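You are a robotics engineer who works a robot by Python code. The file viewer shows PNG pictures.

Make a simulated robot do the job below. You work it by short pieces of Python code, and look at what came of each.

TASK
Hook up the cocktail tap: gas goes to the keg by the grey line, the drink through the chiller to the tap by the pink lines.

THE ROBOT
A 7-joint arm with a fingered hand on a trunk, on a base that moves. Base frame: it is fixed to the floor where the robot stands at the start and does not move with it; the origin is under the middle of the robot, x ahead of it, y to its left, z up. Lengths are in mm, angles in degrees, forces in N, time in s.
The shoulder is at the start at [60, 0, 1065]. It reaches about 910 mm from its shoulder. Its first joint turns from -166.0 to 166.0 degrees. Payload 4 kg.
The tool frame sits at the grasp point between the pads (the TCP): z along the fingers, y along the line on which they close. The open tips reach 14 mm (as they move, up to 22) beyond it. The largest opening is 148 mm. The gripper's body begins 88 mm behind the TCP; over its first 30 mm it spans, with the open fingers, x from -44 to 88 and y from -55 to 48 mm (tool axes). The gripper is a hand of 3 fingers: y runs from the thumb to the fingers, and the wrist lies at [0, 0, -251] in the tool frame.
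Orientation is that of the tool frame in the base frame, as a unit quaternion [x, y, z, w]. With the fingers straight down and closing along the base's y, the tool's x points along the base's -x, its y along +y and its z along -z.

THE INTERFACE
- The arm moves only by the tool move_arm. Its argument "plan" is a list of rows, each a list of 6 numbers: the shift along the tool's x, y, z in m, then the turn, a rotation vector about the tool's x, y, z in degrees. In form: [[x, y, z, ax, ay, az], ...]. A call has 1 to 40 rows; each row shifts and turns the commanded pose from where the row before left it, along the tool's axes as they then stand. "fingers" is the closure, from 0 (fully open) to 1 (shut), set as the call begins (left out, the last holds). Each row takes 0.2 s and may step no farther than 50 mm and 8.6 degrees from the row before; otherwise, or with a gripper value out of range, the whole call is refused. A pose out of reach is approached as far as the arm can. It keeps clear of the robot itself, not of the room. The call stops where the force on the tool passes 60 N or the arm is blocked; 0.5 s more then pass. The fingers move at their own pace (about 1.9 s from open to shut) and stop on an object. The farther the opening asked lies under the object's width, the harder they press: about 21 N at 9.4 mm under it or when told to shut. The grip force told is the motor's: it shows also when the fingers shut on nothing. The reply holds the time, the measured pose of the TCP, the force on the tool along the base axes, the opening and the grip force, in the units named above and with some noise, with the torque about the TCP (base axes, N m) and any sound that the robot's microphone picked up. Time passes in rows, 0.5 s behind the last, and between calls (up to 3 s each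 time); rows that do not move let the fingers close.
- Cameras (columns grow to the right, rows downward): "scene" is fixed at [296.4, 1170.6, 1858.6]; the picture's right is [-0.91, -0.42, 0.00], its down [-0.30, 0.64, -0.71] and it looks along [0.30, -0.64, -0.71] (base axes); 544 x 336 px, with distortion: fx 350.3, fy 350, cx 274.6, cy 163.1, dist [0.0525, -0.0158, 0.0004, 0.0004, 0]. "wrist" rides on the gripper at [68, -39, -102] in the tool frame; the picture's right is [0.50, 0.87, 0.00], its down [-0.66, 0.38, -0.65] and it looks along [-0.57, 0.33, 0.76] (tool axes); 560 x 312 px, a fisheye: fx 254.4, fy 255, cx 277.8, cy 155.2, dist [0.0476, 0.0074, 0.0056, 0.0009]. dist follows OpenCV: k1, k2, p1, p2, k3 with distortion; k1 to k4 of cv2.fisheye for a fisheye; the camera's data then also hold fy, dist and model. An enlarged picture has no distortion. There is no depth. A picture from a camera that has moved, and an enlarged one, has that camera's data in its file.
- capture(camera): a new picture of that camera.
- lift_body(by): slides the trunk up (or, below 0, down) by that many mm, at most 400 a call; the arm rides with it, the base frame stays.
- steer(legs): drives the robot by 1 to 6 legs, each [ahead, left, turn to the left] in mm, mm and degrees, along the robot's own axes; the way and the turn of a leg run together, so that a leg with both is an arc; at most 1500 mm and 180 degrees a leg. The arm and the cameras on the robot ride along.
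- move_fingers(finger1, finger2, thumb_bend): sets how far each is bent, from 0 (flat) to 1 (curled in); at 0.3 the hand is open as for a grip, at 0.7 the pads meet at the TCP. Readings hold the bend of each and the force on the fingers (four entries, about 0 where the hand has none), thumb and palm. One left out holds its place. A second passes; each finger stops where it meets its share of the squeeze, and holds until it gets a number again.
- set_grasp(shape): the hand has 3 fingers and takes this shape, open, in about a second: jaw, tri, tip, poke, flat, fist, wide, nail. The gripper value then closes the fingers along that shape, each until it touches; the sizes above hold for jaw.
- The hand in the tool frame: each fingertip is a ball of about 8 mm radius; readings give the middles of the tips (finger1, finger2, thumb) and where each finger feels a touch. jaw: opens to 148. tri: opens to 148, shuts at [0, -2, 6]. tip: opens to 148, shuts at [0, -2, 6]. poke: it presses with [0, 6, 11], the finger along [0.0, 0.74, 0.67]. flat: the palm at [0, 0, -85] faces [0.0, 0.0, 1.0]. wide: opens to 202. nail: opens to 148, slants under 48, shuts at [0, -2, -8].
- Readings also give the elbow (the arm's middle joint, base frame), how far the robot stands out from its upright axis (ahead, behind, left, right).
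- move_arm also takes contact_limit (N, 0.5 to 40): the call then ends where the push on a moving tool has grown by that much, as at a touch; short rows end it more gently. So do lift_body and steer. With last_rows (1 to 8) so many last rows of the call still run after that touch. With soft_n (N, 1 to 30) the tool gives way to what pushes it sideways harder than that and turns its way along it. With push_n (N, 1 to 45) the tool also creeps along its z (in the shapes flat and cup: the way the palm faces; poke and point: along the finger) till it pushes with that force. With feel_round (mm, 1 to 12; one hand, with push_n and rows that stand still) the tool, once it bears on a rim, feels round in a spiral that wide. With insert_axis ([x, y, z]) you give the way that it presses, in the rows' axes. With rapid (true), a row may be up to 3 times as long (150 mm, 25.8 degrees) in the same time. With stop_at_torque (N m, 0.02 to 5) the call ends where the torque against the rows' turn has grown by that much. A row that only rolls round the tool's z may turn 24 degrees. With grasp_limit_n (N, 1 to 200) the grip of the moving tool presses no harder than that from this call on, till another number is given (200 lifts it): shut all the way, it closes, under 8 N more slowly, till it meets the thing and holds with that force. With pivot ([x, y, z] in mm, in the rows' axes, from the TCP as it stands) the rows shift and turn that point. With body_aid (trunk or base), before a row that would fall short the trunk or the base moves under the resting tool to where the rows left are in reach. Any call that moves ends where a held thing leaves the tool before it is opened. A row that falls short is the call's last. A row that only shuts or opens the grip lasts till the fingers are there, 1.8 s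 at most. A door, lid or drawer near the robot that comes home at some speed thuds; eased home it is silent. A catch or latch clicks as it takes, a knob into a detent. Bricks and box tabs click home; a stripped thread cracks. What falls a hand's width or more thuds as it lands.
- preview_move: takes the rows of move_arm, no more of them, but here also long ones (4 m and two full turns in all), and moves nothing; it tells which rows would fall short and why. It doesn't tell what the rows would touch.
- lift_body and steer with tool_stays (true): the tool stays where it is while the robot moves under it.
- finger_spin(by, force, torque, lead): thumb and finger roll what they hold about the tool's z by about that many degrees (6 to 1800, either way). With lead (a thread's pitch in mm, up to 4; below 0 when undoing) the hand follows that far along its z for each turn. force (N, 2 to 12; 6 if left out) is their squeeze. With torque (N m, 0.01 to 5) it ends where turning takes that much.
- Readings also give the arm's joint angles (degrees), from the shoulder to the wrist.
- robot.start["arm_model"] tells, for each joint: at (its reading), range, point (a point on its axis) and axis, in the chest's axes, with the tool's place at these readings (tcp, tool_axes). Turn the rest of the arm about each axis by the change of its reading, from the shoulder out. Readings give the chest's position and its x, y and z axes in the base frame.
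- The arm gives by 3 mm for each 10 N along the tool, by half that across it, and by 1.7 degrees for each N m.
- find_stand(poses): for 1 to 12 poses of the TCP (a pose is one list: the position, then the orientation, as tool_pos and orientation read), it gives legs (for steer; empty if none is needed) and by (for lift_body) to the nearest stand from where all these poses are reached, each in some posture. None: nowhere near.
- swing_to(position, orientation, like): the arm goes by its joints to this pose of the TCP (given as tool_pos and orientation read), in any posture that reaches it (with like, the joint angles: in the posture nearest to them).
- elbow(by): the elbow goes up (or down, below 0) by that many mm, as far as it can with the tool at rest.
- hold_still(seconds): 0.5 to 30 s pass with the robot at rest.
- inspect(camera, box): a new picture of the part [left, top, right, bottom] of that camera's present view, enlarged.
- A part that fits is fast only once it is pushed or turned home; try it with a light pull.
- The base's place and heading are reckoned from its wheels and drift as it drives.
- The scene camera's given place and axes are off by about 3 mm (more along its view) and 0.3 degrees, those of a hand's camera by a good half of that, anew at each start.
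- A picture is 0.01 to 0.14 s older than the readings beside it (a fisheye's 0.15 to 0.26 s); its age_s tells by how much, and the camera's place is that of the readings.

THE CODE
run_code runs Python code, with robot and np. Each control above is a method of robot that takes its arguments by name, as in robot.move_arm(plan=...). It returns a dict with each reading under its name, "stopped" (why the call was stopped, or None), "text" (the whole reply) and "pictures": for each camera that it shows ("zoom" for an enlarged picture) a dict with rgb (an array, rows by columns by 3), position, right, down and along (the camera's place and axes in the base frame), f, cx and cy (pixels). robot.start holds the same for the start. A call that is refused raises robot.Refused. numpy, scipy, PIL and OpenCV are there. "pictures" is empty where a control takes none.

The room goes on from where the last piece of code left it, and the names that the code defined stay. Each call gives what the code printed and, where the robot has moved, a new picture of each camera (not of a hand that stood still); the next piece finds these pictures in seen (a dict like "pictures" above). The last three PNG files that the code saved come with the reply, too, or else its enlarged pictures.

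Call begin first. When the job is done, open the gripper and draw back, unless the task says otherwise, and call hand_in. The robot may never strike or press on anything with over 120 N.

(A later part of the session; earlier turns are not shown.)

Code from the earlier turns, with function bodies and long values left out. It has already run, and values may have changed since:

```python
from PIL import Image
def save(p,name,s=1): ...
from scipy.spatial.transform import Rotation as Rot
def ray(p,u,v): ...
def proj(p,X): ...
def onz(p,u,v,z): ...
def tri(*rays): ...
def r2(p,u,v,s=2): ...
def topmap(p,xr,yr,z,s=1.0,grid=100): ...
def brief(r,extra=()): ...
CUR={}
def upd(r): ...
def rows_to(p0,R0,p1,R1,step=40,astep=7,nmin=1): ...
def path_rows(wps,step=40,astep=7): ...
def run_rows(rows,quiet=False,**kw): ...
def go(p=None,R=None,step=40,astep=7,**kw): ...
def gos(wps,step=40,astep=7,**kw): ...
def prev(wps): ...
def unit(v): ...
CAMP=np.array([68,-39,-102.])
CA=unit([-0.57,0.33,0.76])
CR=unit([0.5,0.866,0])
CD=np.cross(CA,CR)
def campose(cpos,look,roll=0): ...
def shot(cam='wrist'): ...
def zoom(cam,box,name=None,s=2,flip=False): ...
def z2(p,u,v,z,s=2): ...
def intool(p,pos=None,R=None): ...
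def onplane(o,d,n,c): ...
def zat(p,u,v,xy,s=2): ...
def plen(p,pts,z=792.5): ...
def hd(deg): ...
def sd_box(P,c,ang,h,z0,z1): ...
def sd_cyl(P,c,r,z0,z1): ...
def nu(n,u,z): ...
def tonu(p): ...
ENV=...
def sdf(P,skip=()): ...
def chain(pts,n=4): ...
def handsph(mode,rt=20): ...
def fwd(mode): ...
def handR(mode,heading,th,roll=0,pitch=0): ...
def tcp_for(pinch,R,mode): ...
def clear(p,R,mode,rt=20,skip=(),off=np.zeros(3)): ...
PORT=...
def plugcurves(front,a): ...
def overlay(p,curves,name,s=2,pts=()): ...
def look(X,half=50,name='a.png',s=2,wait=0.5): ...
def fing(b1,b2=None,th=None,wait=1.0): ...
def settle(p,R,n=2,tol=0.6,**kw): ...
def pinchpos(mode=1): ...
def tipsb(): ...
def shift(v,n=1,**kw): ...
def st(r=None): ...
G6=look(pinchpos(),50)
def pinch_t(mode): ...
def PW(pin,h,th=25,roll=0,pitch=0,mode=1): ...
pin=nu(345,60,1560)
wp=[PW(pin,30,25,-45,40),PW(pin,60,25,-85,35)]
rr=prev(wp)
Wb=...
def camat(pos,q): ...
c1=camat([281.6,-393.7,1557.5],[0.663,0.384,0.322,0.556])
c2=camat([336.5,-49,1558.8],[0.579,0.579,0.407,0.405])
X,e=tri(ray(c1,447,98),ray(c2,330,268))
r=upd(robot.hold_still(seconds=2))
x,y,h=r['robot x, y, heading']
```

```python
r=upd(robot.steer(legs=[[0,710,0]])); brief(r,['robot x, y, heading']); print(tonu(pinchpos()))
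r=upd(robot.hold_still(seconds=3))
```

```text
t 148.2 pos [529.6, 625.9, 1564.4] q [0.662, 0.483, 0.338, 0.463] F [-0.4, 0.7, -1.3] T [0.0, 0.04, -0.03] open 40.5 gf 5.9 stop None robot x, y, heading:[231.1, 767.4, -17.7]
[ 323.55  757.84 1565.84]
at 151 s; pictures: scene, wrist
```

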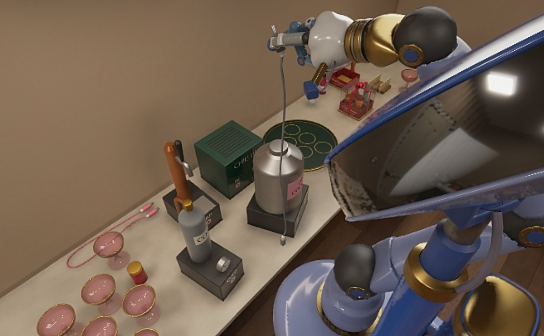

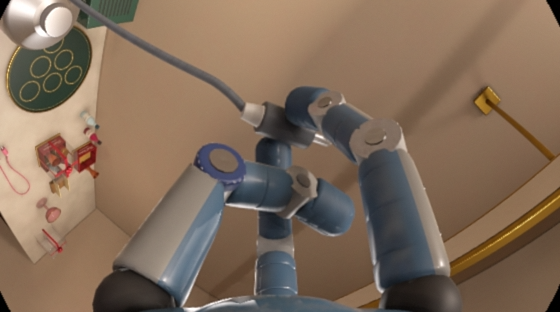

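```python
r=upd(robot.steer(legs=[[-140,0,0]],tool_stays=True)); brief(r,['robot x, y, heading']); print(tonu(pinchpos()))
wp=[PW(nu(400,770,1540),-10,pitch=40),PW(nu(480,790,1490),-15,pitch=40)]
rr=prev(wp)
if 'every row' in rr['text']: r=gos(wp,step=10,astep=3)
robot.hold_still(seconds=2)
z=zoom('scene',[190,130,330,290],'a.png')
```

```text
t 157.5 pos [533.2, 626.0, 1564.0] q [0.662, 0.484, 0.338, 0.461] F [-0.6, 0.9, -0.3] T [-0.02, -0.04, 0.02] open 41.0 gf 5.2 stop None robot x, y, heading:[97.1, 807.8, -17.6]
[ 326.95  759.06 1565.4 ]
every row is in reach
fingertips at the last pose, as now bent (base frame): [[702.0, 620.0, 1490.0], [694.0, 593.0, 1491.0], [666.0, 614.0, 1531.0]]
t 161.6 pos [688.4, 606.6, 1490.3] q [0.668, 0.514, 0.328, 0.427] F [-1.1, 0.0, -0.5] T [0.03, -0.01, 0.01] open 40.5 gf 5.3 stop None joint angles:[-51.8, -2.2, -53.9, 78.2, 5.6, 38.4, -8.0]
at 164 s; pictures: scene, wrist, a.png
```

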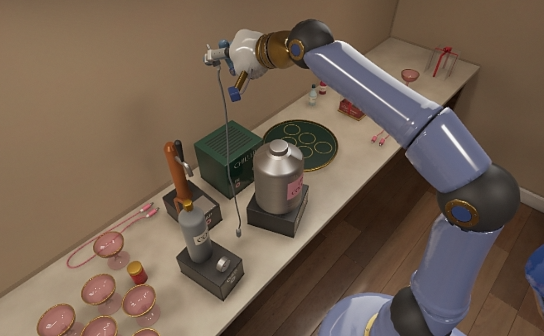

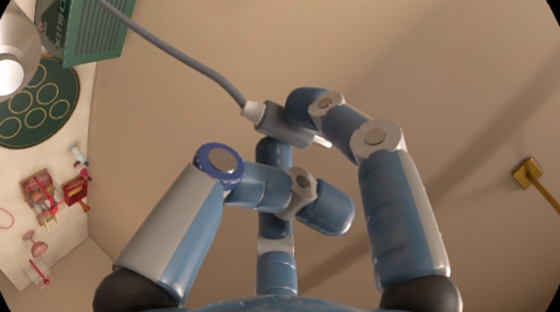

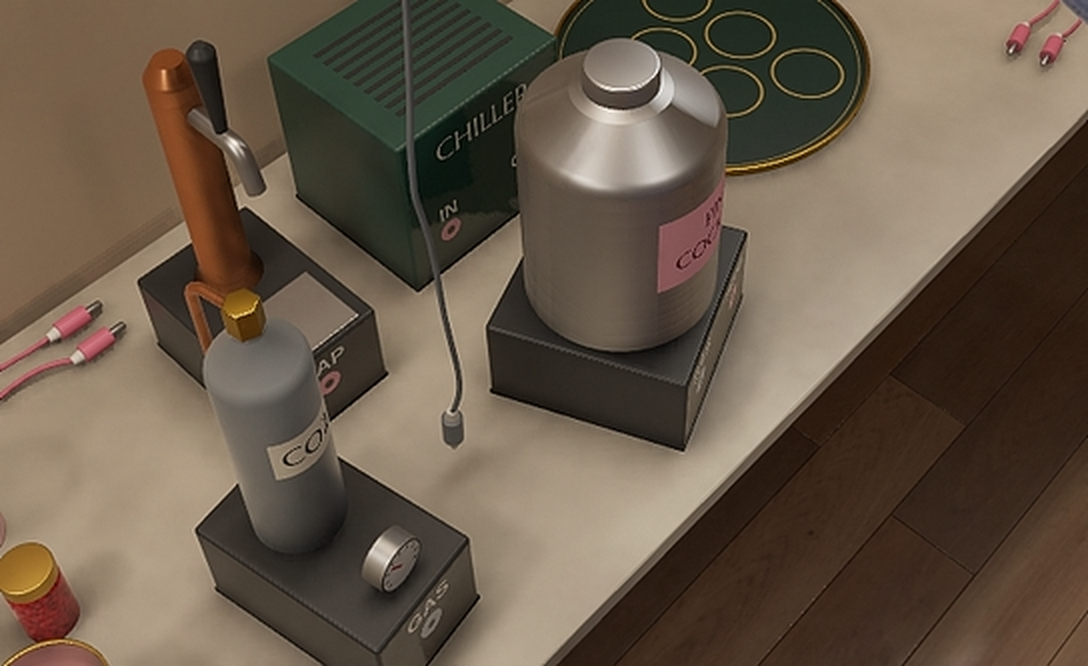

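```python
print(tonu(z2(z,455,450,812)))
wp=[PW(nu(500,790,1452),-15,pitch=40),PW(nu(440,795,1410),-15,pitch=35),PW(nu(370,800,1330),-15,pitch=25),PW(nu(340,810,1230),-15,pitch=15)]
rr=prev(wp)
if 'every row' in rr['text']: r=gos(wp,step=12,astep=3)
z=zoom('scene',[190,150,330,310],'a.png')
```

```text
[477.13 790.85 812.  ]
every row is in reach
fingertips at the last pose, as now bent (base frame): [[575.0, 683.0, 1230.0], [567.0, 657.0, 1231.0], [559.0, 672.0, 1281.0]]
t 172.0 pos [561.2, 669.8, 1234.2] q [0.746, 0.57, 0.207, 0.274] F [-0.2, 0.6, -0.4] T [0.03, 0.0, 0.01] open 40.0 gf 4.7 stop None joint angles:[-40.6, -20.1, -31.1, 123.1, -23.8, 35.7, 19.6]
at 172 s; pictures: scene, wrist, a.png
```

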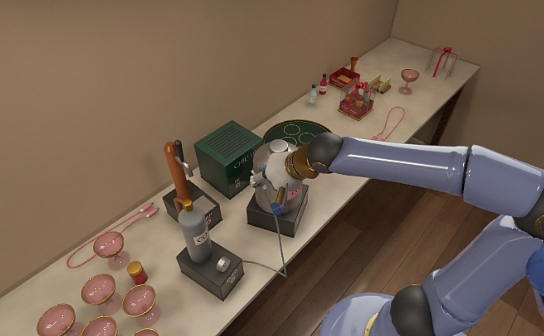

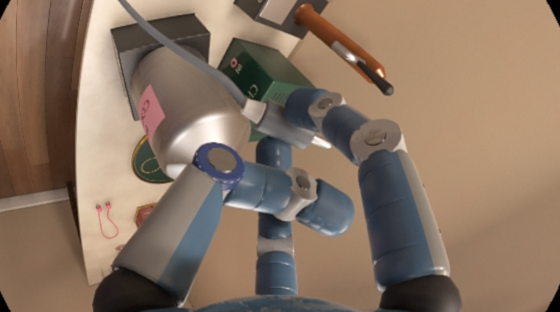

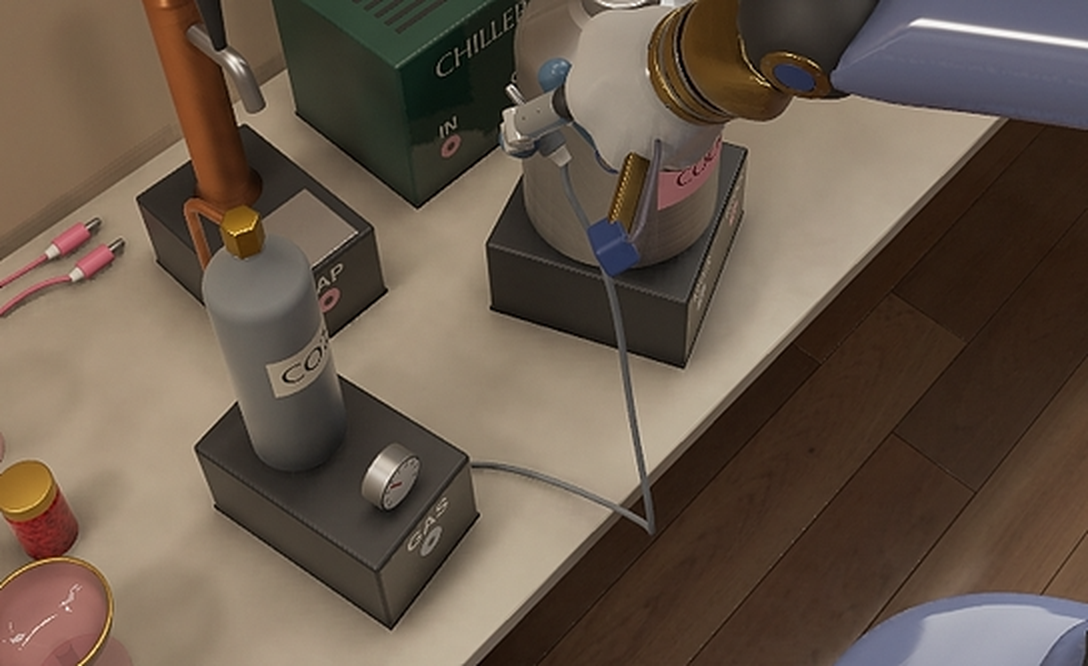

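```python
r=gos([PW(nu(340,840,1230),-15,roll=-10,pitch=-20)],step=12,astep=3)
Wc=shot(); save(Wc,'a.png',2)
Image.fromarray(topmap(Wc,(400,900),(400,900),789,2,50)).save('b.png')
```

```text
t 175.5 pos [575.8, 698.0, 1238.6] q [0.807, 0.583, 0.091, -0.017] F [-0.3, -0.1, 0.1] T [0.02, -0.01, 0.0] open 40.0 gf 3.9 stop None joint angles:[-43.6, 11.6, -52.5, 87.5, 19.4, 82.4, -9.5]
at 176 s; pictures: scene, wrist, a.png, b.png
```

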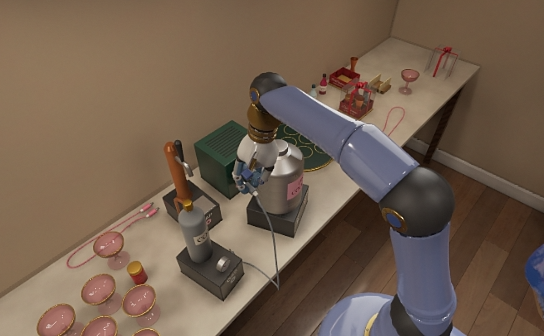

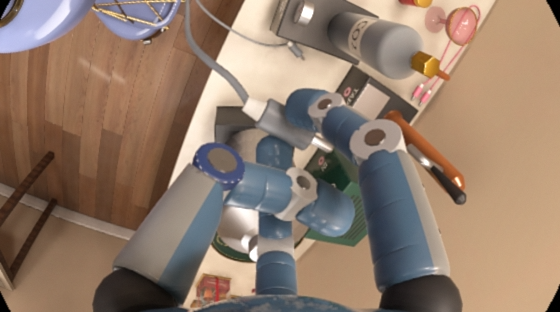

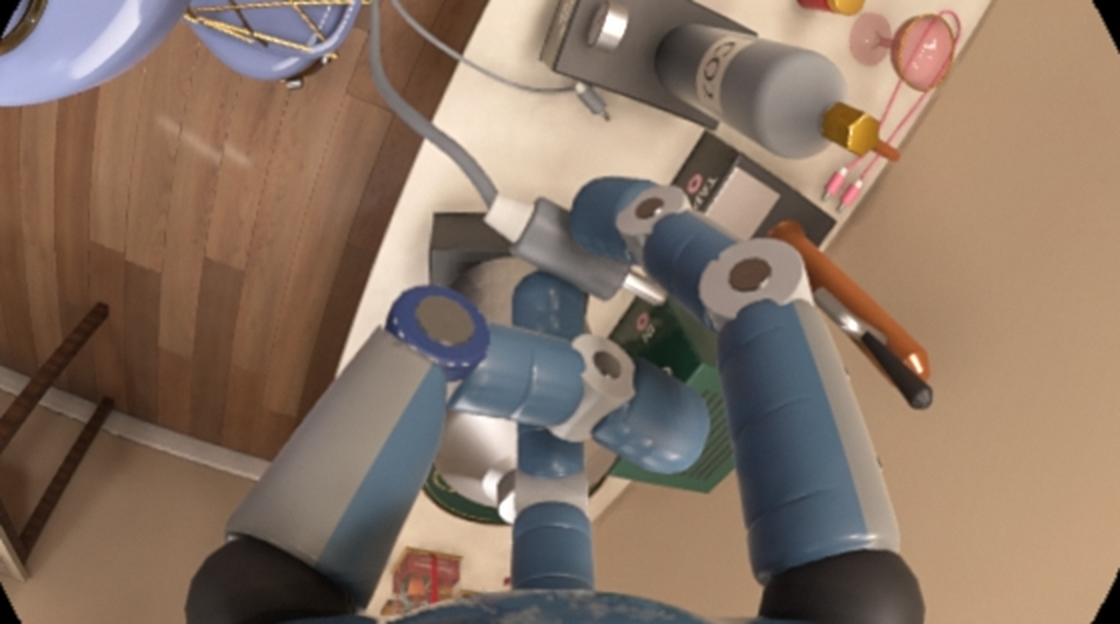

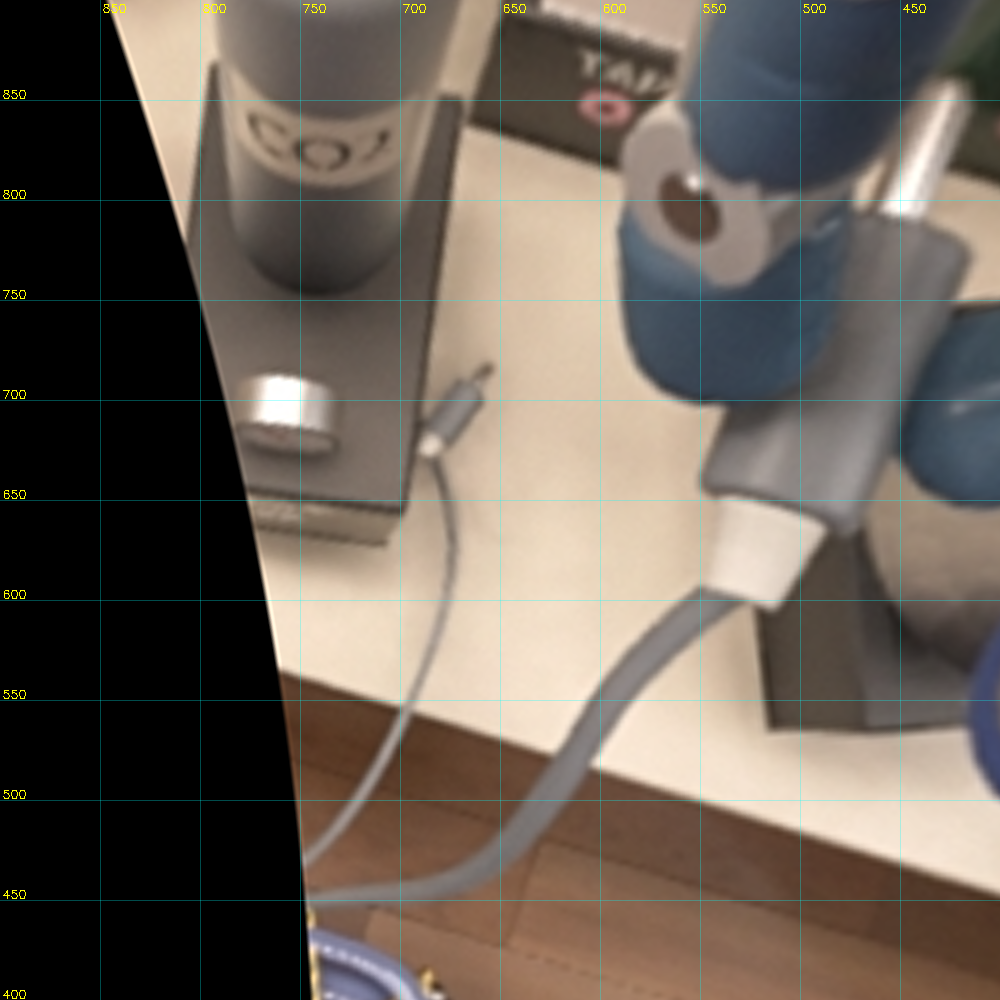

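```python
robot.move_fingers(finger1=0.77,finger2=0.77); st()
wp=[PW(nu(320,900,1130),-12,pitch=-5),PW(nu(300,930,1000),-10,pitch=-5)]
rr=prev(wp)
if 'every row' in rr['text']: r=gos(wp,step=12,astep=3)
print(r['elbow'])
z=zoom('scene',[170,170,330,330],'a.png')
```

```text
pos [576.0, 698.1, 1238.4] bend [0.66, 0.67, 1.0] tips [[14.4, 2.7, 7.9], [-12.5, 2.6, 6.9], [-0.5, 27.9, -37.7]] ff [5.4, 5.4, 0.0, 0.1, 0.0, 0.0] touch [[8.9, 4.2, 11.3], [-6.8, 2.8, 10.5], None] F [-0.18, 0.2, -0.01] T [-0.01, 0.03, -0.01]
every row is in reach
fingertips at the last pose, as now bent (base frame): [[570.0, 807.0, 1001.0], [565.0, 782.0, 1002.0], [575.0, 792.0, 1053.0]]
t 185.4 pos [561.0, 794.9, 1007.2] q [0.757, 0.63, 0.112, 0.132] F [-1.1, 0.6, -0.1] T [0.02, -0.01, 0.0] open 39.9 gf 5.1 stop None joint angles:[-56.7, 12.1, -38.9, 132.4, 10.9, 18.9, 2.9]
[245.7, 833.5, 1474.1]
at 185 s; pictures: scene, wrist, a.png
```

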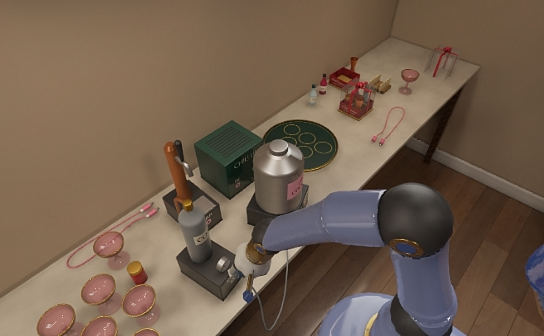

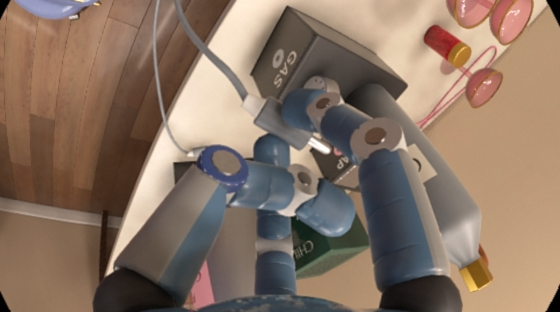

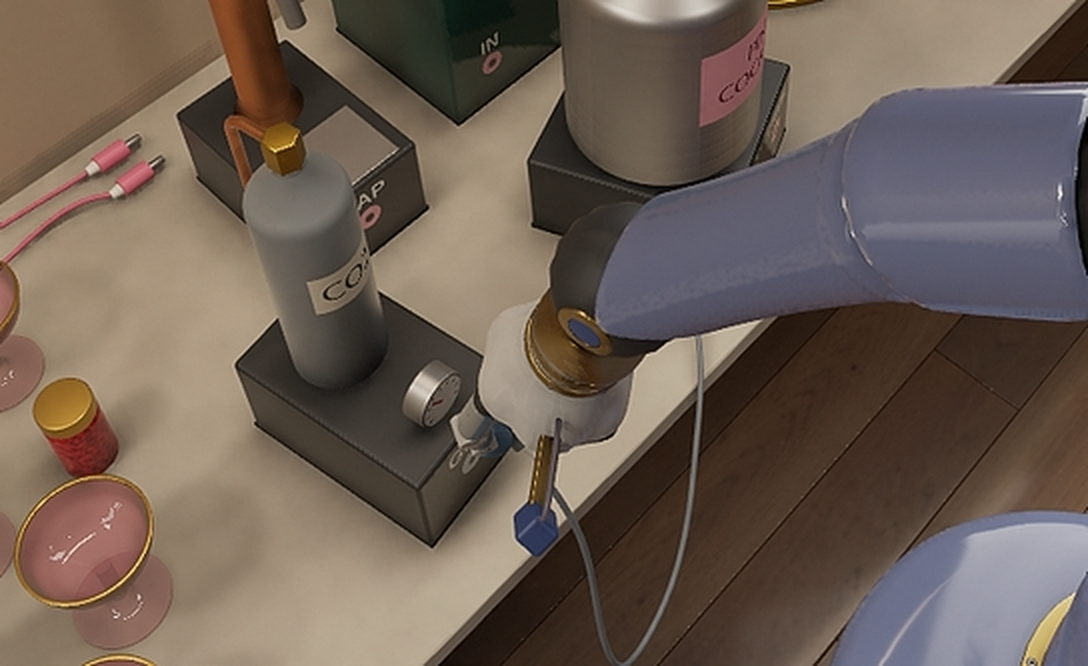

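```python
Wc=shot(); print(tonu(onz(Wc,192,152,789)))
z=zoom('wrist',[140,90,260,210],'a.png')
Gp1=zoom('wrist',[240,0,350,110],'b.png')
```

```text
[367.69 696.47 789.  ]
at 187 s; pictures: scene, wrist, a.png, b.png
```

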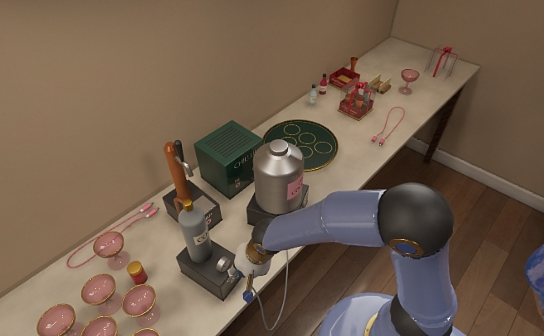

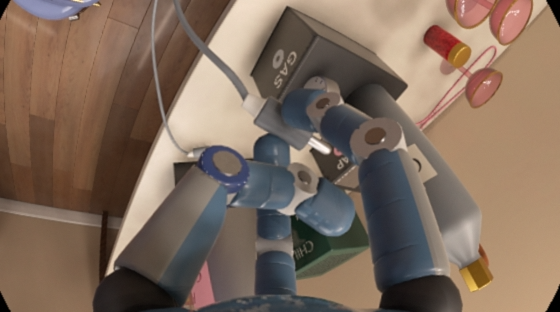

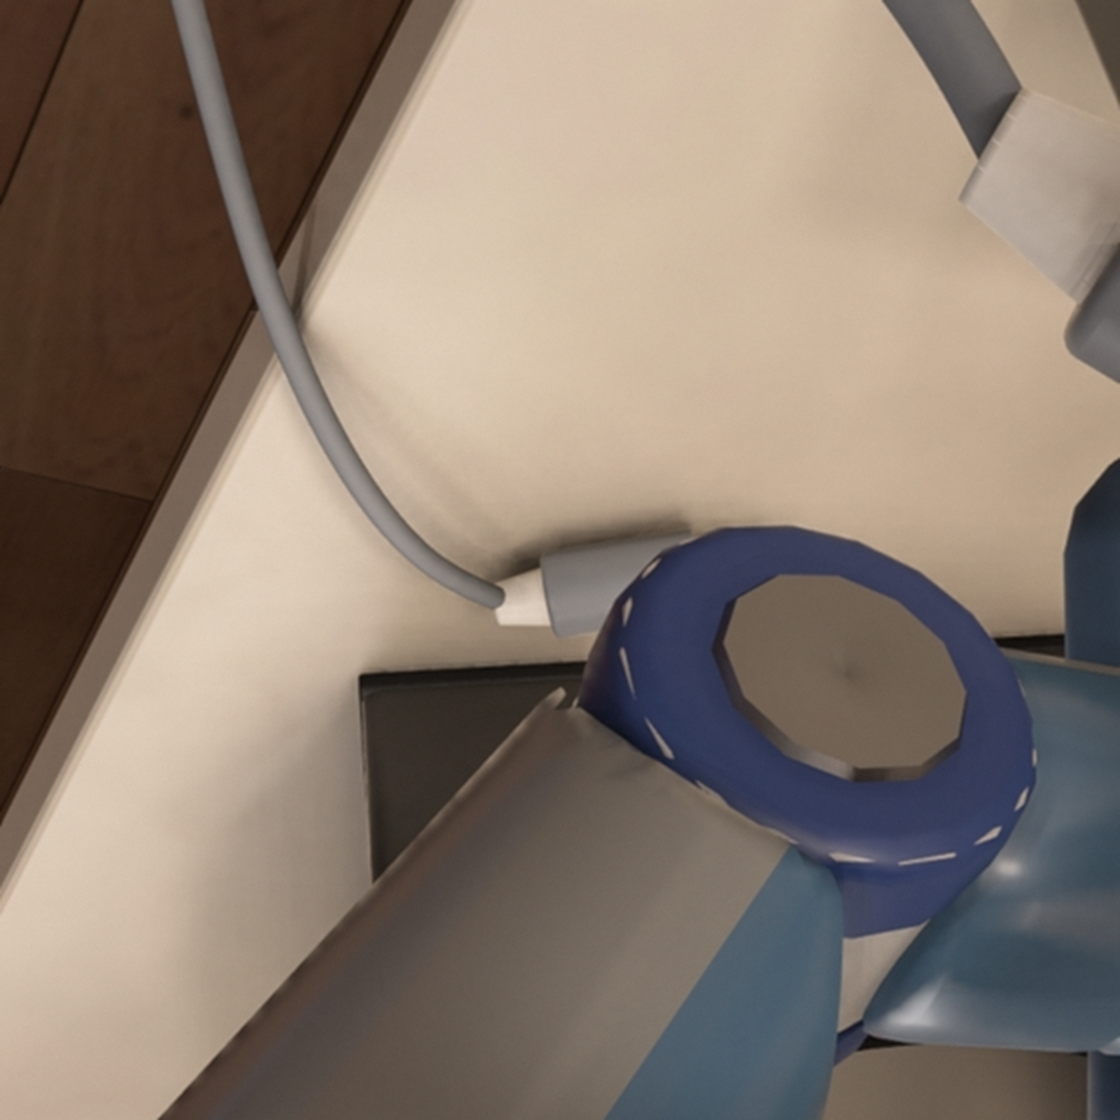

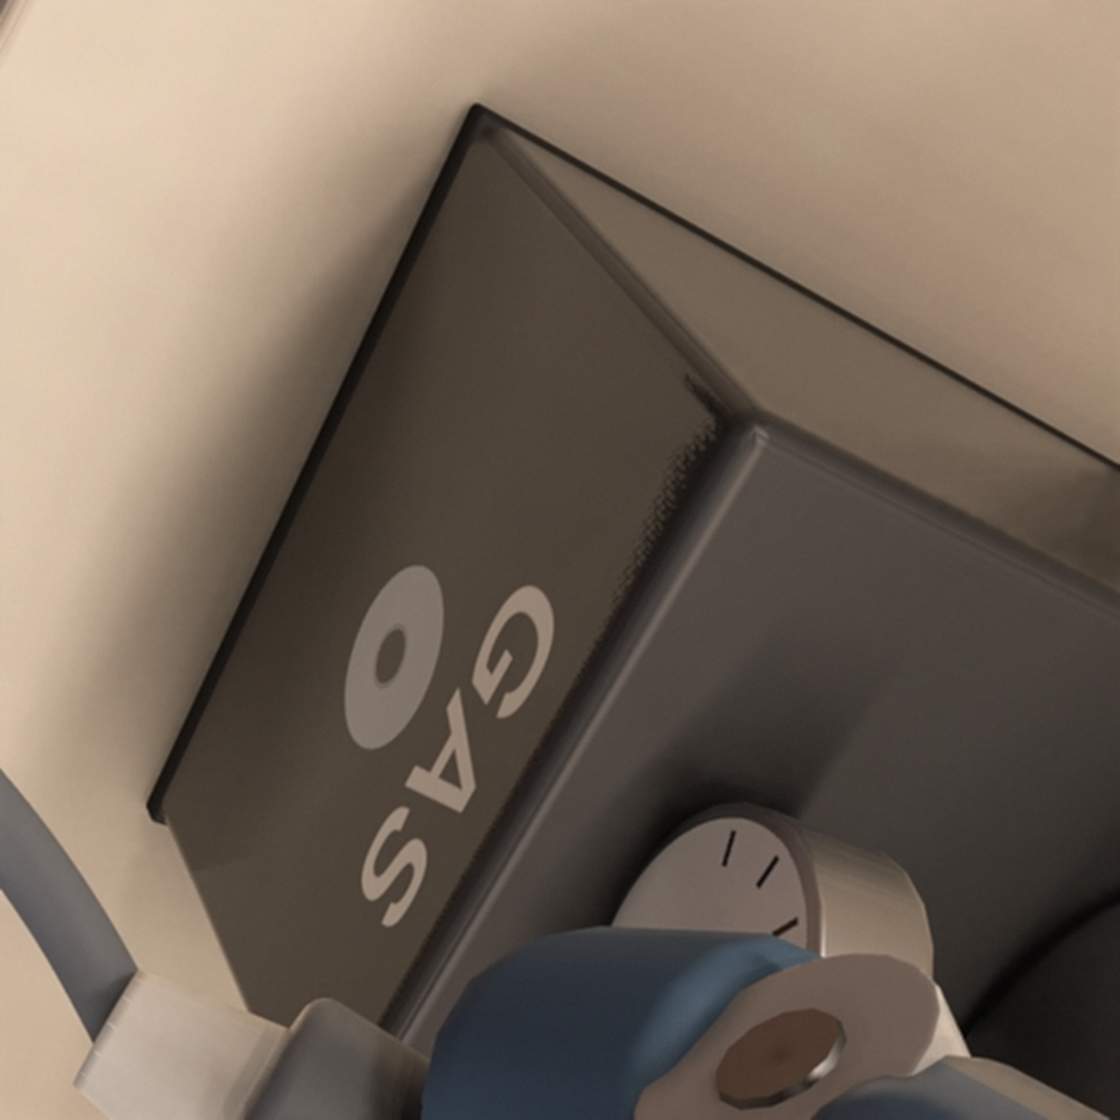

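```python
A=z2(Gp1,477,103,780);B=z2(Gp1,147,808,780);print(A,B,np.linalg.norm(A-B))
hh=np.degrees(np.arctan2(*(A-B)[[1,0]]))-90;print(hh)
X=onplane(*r2(Gp1,392,656),hd(hh),A@hd(hh)+1);print('port',X,(A+B)/2)
print('top',onplane(*r2(Gp1,757,432),hd(hh),A@hd(hh)+3))
print('ring',np.linalg.norm(onplane(*r2(Gp1,422,566),hd(hh),A@hd(hh)+1)-onplane(*r2(Gp1,368,749),hd(hh),A@hd(hh)+1)),'hole',np.linalg.norm(onplane(*r2(Gp1,401,627),hd(hh),A@hd(hh)+1)-onplane(*r2(Gp1,382,685),hd(hh),A@hd(hh)+1)))
st()
H1=look(pinchpos(),50,'a.png')
```

```text
[642.13 815.44 780.  ] [626.62 705.25 780.  ] 111.27755744183413
-8.01389659706058
port [635.26 759.44 827.13] [634.37 760.34 780.  ]
top [644.74 812.46 872.51]
ring 24.483401313888724 hole 7.843830984320979
pos [561.3, 795.1, 1007.4] bend [0.66, 0.68, 1.0] tips [[14.4, 2.7, 7.9], [-12.5, 2.6, 6.9], [-0.5, 27.9, -37.7]] ff [4.9, 5.0, 0.0, 0.1, 0.1, 0.1] touch [[7.8, 4.0, 11.0], [-7.9, 2.6, 10.0], None] F [-0.15, 0.03, -0.42] T [-0.03, -0.02, 0.01]
at 188 s; pictures: scene, wrist, a.png
```

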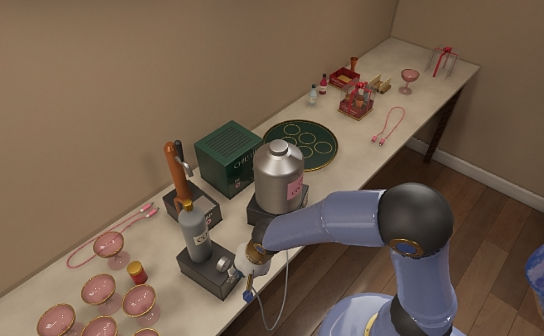

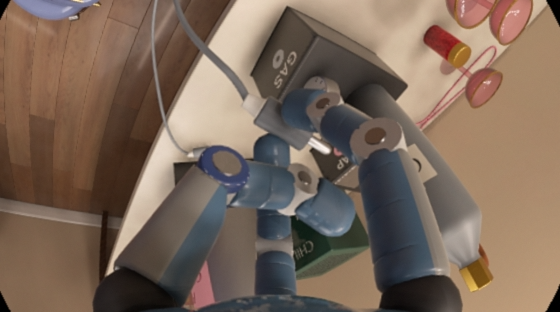

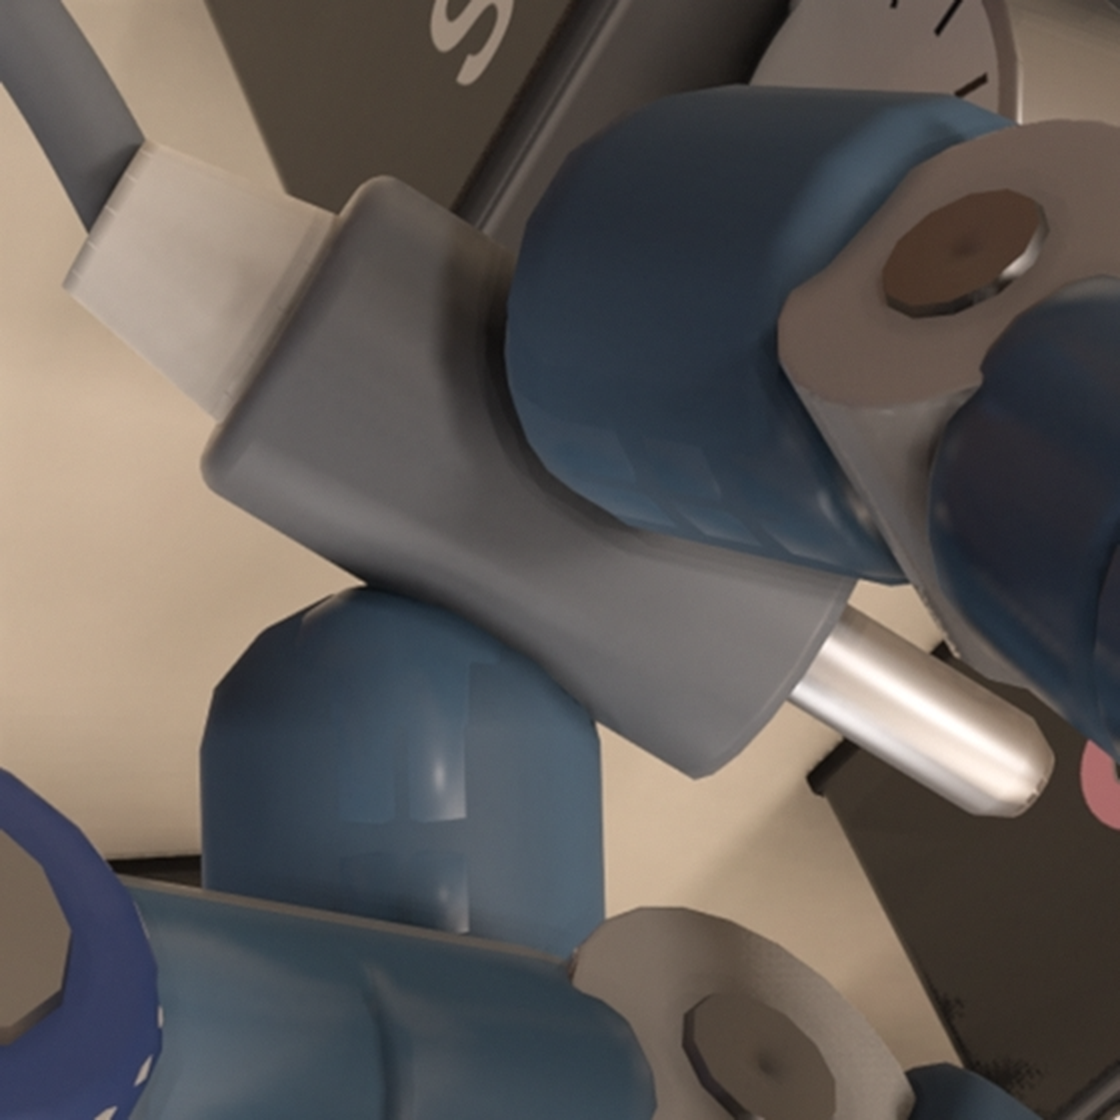

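```python
Ht=intool(H1,H1['tp'],H1['tR']);print(Ht['position'])
for x0 in (-1,0,1):
    P=[onplane(*r2(Ht,*uv),[1,0,0],x0) for uv in [(105,215),(287,326),(1040,790)]]
    d=P[2]-P[1];print(P,'theta',np.degrees(np.arctan2(d[2],d[1])),np.linalg.norm(d),np.linalg.norm(P[1]-P[0]))
o,d1=r2(Ht,385,175);_,d2=r2(Ht,203,480);print('dia',np.arccos(d1@d2)*np.linalg.norm(P[1]-o))
Ht=intool(G6,G6['tp'],G6['tR'])
P=[onplane(*r2(Ht,*uv),[1,0,0],0) for uv in [(220,440),(860,555)]];d=P[1]-P[0];print(P,np.degrees(np.arctan2(d[2],d[1])),np.linalg.norm(d))
```

```text
[  67.88  -39.53 -103.46]
[array([ -1.  , -21.22,  24.61]), array([ -1.  , -10.51,  22.61]), array([-1.  , 37.08, 13.25])] theta -11.136373326406634 48.5005432168026 10.893391639381752
[array([  0.  , -21.48,  22.75]), array([  0.  , -10.93,  20.78]), array([ 0.  , 35.97, 11.55])] theta -11.136373326406627 47.79636559418387 10.735230882447858
[array([  1.  , -21.75,  20.89]), array([  1.  , -11.35,  18.95]), array([ 1.  , 34.85,  9.86])] theta -11.13637332640662 47.09218797156513 10.577070125513956
dia 17.90183436066379
[array([ 0.  , -9.09,  3.51]), array([ 0.  , 31.08, 21.94])] 24.64733763316472 44.196240303861636
at 188 s; pictures: none, as the robot has not moved
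```

```python
PORT['gas']=(np.array([635.0,759.8,826.5]),-8.0)
pp,h=PORT['gas']
sp=pp-hd(h)*42; sp[2]=789
print(tonu(sp))
wp=[PW(sp+[-15,0,110],h),PW(sp+[0,0,32],h)]
rr=prev(wp)
if 'every row' in rr['text']: r=gos(wp,step=12,astep=3)
print(r['elbow'],r['trunk travel left (down, up)'])
st()
H2=look(pinchpos()+[8,0,0],70,'a.png')
```

```text
[330.95 910.4  789.  ]
every row is in reach
fingertips at the last pose, as now bent (base frame): [[593.0, 779.0, 822.0], [589.0, 753.0, 823.0], [595.0, 765.0, 874.0]]
t 191.9 pos [586.7, 766.0, 826.2] q [0.735, 0.642, 0.139, 0.164] F [0.2, -0.7, -0.6] T [-0.02, 0.01, 0.01] open 39.5 gf 4.6 stop None joint angles:[-9.4, 42.9, 6.9, 131.5, 19.6, -20.3, -16.3]
[412.1, 760.5, 1369.9] [-585.0, 5.0]
pos [586.7, 765.8, 826.4] bend [0.66, 0.68, 1.0] tips [[14.4, 2.7, 7.9], [-12.5, 2.6, 6.9], [-0.5, 27.9, -37.7]] ff [4.8, 4.8, 0.0, 0.0, 0.1, 0.0] touch [[8.2, 4.2, 10.5], [-7.4, 3.1, 10.4], None] F [0.36, 0.07, -0.19] T [0.02, 0.01, -0.03]
at 193 s; pictures: scene, wrist, a.png
```

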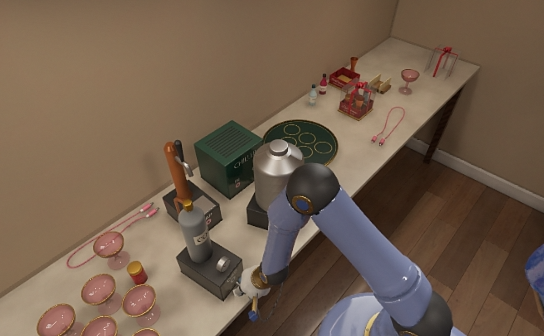

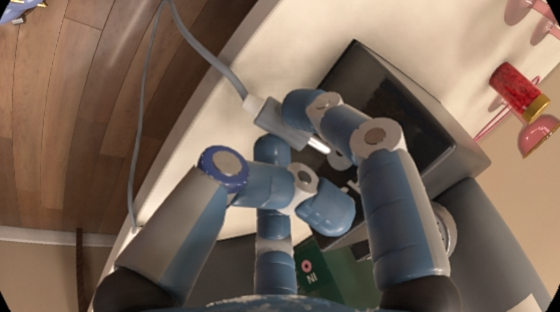

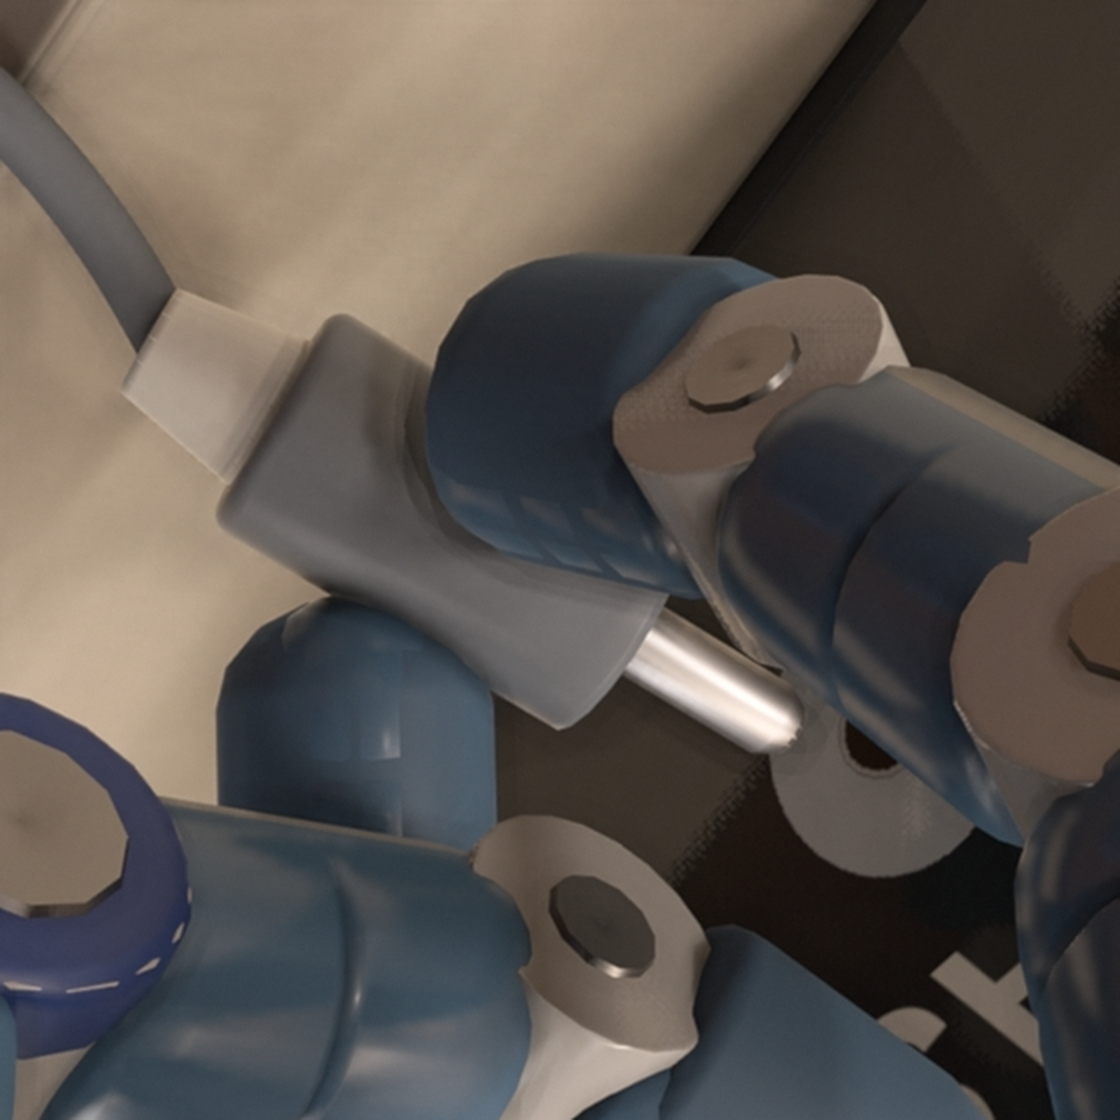

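```python
Wc=shot(); print(tonu(onz(Wc,136,229,789)), tonu(onz(Wc,170,150,780)), tonu(onz(Wc,110,255,780)))
z=zoom('wrist',[90,170,190,270],'a.png')
z=zoom('scene',[230,200,330,336],'b.png')
```

```text
[306.61 729.81 789.  ] [301.65 837.74 780.  ] [297.59 634.3  780.  ]
at 195 s; pictures: scene, wrist, a.png, b.png
```

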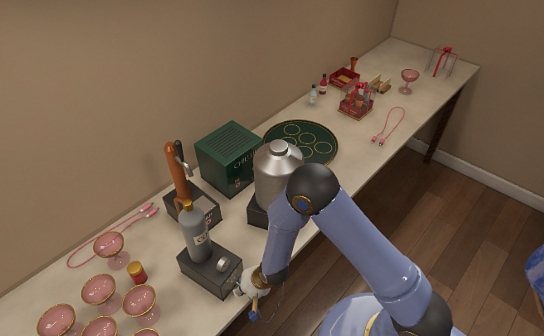

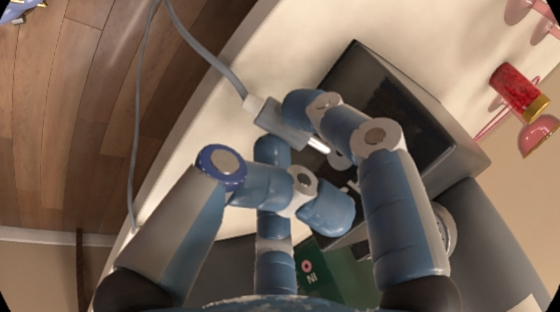

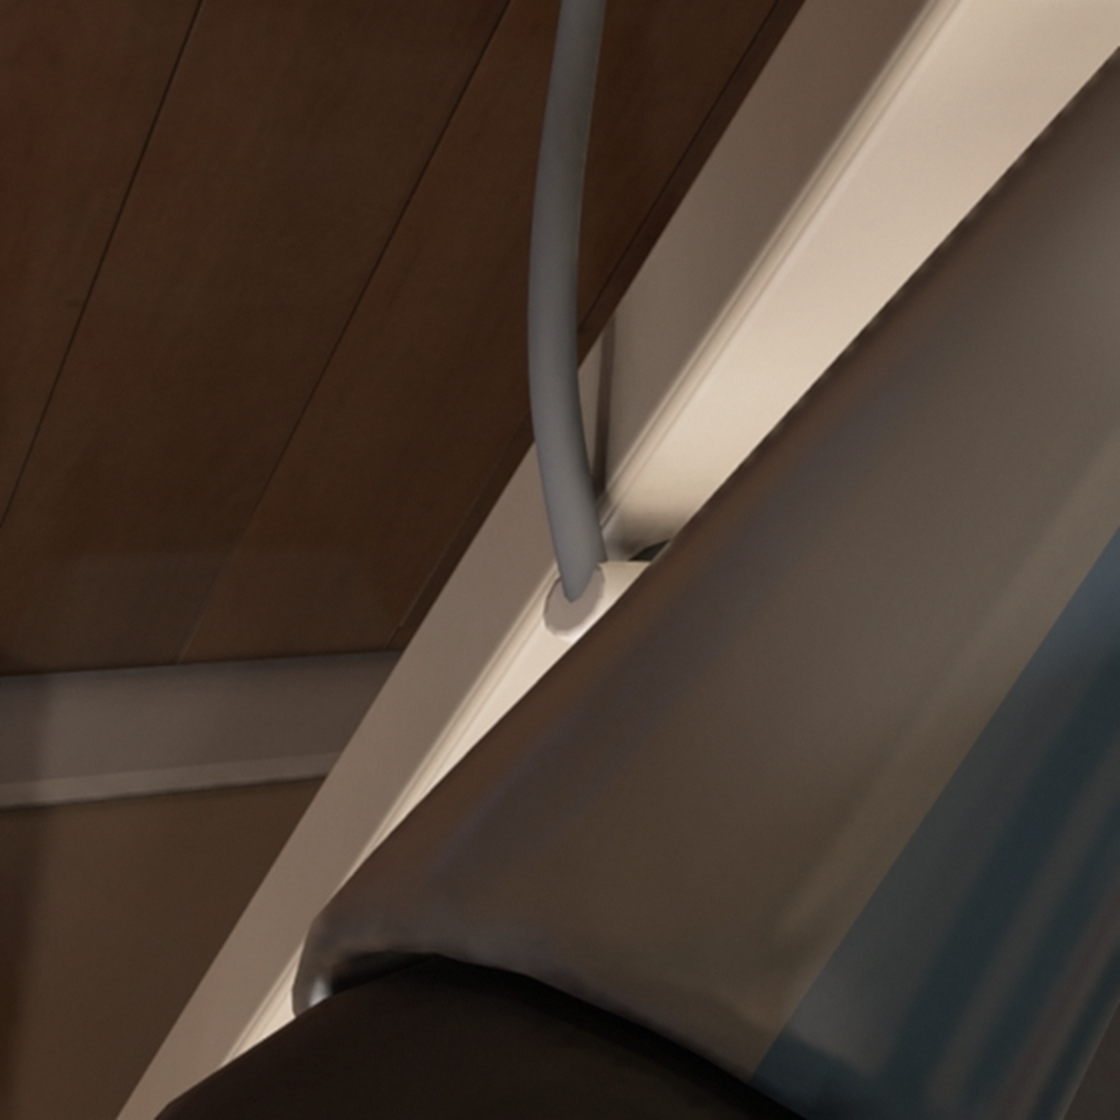

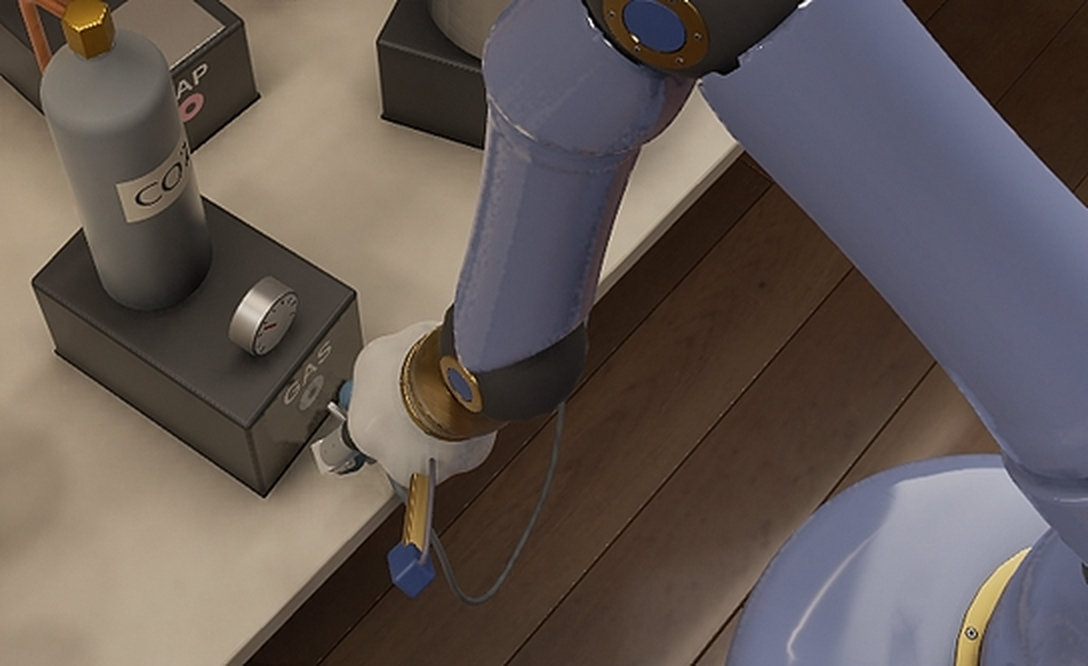

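```python
ENV0=dict(ENV)
def setenv(dx=0,dy=0,dth=0,about=(0,0)):
    global ENV
    Rz=Rot.from_euler('z',dth,degrees=True); ab=np.array([*about,0.]); ENV={}
    for k,e in ENV0.items():
        c=Rz.apply(np.array([e[1][0],e[1][1],0.])-ab)+ab+[dx,dy,0]
        z0,z1=e[-2]-10,e[-1]-8
        if k=='table': z1=780
        ENV[k]=('b',c,e[2]+dth,e[3],z0,z1) if e[0]=='b' else ('c',c,e[2],z0,z1)
setenv(5.5,1)
def checkpath(wps,mode=1,rt=20,skip=(),n=10):
    p,R=CUR['p'],CUR['R'];out=[]
    for p1,R1 in wps:
        cs=[]
        for t in np.linspace(0,1,n+1)[1:]:
            Rt=R*Rot.from_rotvec((R.inv()*R1).as_rotvec()*t); cs.append(clear(p+(p1-p)*t,Rt,mode,rt,skip))
        out.append(min(cs,key=lambda c:c[0])); p,R=p1,R1
    print('clearance',out); return out
wp=[PW(nu(330,905,900),-8),PW(nu(335,860,960),-5),PW(nu(400,785,960),0),PW(nu(520,795,900),0),PW(nu(535,800,825),0)]
checkpath(wp);prev(wp)
```

```text
clearance [(26.6, 'gasbase', 'f2'), (33.8, 'gauge', 'f1'), (57.4, 'keg', 'f2'), (42.2, 'keg', 'palm'), (33.1, 'gasbase', 'cam')]
every row is in reach
fingertips at the last pose, as now bent (base frame): [[750.0, 612.0, 827.0], [749.0, 586.0, 828.0], [753.0, 598.0, 879.0]]
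at 195 s; pictures: scene, wrist
```

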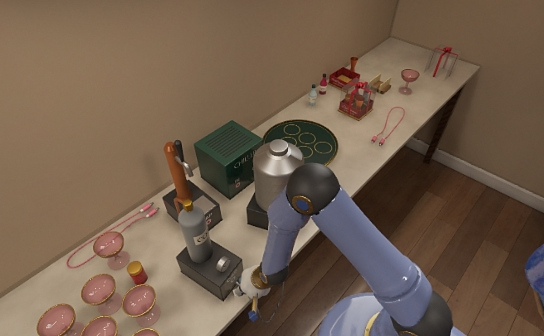

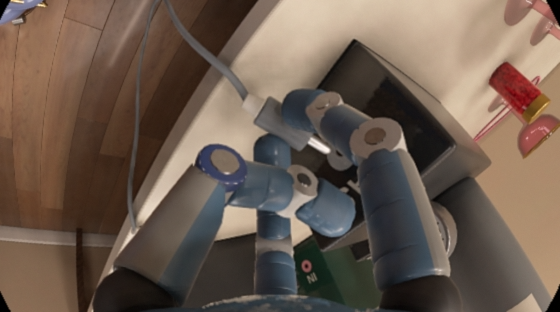

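```python
r=gos(wp,step=10,astep=3); st(); print(r['elbow'])
z=zoom('scene',[190,170,340,320],'a.png')
```

```text
t 199.4 pos [584.2, 686.3, 966.9] q [0.711, 0.668, 0.149, 0.158] F [0.1, -0.3, 0.3] T [0.05, -0.02, -0.01] open 38.6 gf 0.0 stop stopped in row 22: the held thing left the tool; the commanded pose is now the measured one joint angles:[12.3, 19.3, 14.0, 131.3, 13.9, 5.7, -27.6]
  !! heard: thud, thud, thud, thud
  !! stopped in row 22: the held thing left the tool; the commanded pose is now the measured one
pos [584.1, 686.5, 966.9] bend [0.7, 0.71, 1.0] tips [[7.3, 1.5, 7.0], [-6.1, 2.5, 4.5], [0.4, 28.2, -40.5]] ff [0.0, 0.0, 0.0, 0.0, 0.0, 0.0] touch None F [0.1, -0.28, 0.06] T [0.02, -0.01, 0.02]
[285.4, 727.4, 1455.7]
at 200 s; pictures: scene, wrist, a.png
```

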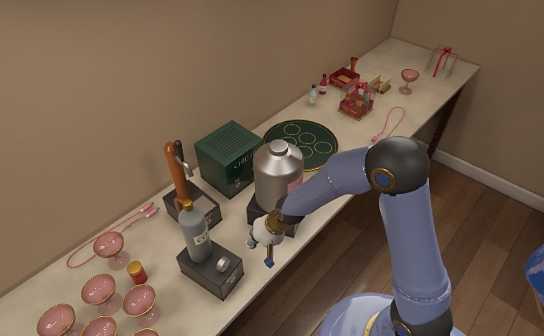

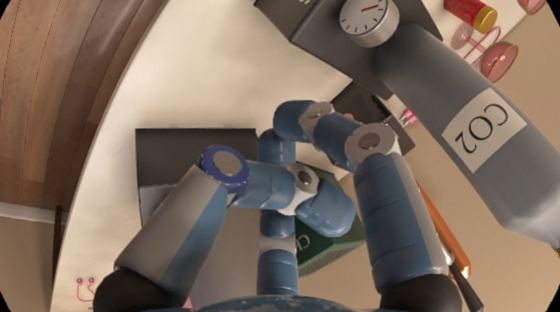

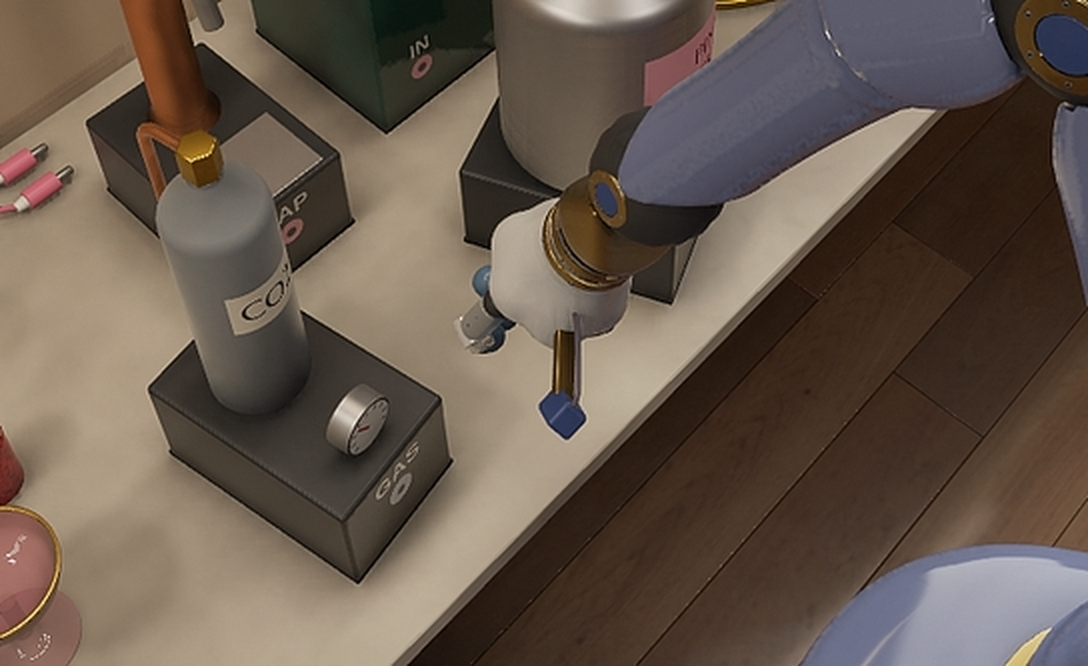

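```python
robot.move_fingers(finger1=0.3,finger2=0.3)
upd(robot.hold_still(seconds=1))
a=unit([0.05,0.0,-1]); cpos=nu(170,800,1000)
cands=[]
for hh in range(-180,180,15):
    rt=hd(hh); rt=unit(rt-a*(rt@a)); R=Rot.from_matrix(np.c_[rt,np.cross(a,rt),a]@np.c_[CR,CD,CA].T)
    cands.append((np.degrees((CUR['R'].inv()*R).magnitude()),hh,R))
cands.sort(key=lambda c:c[0]);print(cands[0][:2]);R=cands[0][2]
p=nu(230,820,1000);print(tonu(p+R.apply(CAMP)),tonu(p+R.apply([0,0,-251])))
wp=[(p,R)];checkpath(wp,rt=82);rr=prev(wp)
if 'every row' in rr['text']: r=gos(wp,step=20,astep=5)
Wf=shot();save(Wf,'a.png',2)
z=zoom('scene',[230,150,450,336],'b.png')
```

```text
(np.float64(55.068525281241186), 15)
[ 228.22  811.83 1128.37] [ 310.08  678.98 1191.58]
clearance [(57.6, 'gauge', 'f1')]
every row is in reach
fingertips at the last pose, as now bent (base frame): [[528.0, 762.0, 1026.0], [488.0, 654.0, 943.0], [501.0, 680.0, 1025.0]]
t 206.9 pos [469.9, 710.5, 1000.0] q [0.74, 0.578, 0.152, -0.309] F [0.0, 0.0, 0.5] T [0.0, -0.01, -0.02] open 73.0 gf 0.0 stop None joint angles:[32.0, 30.2, 17.8, 113.5, 20.7, 68.2, -30.7]
at 207 s; pictures: scene, wrist, a.png, b.png
```

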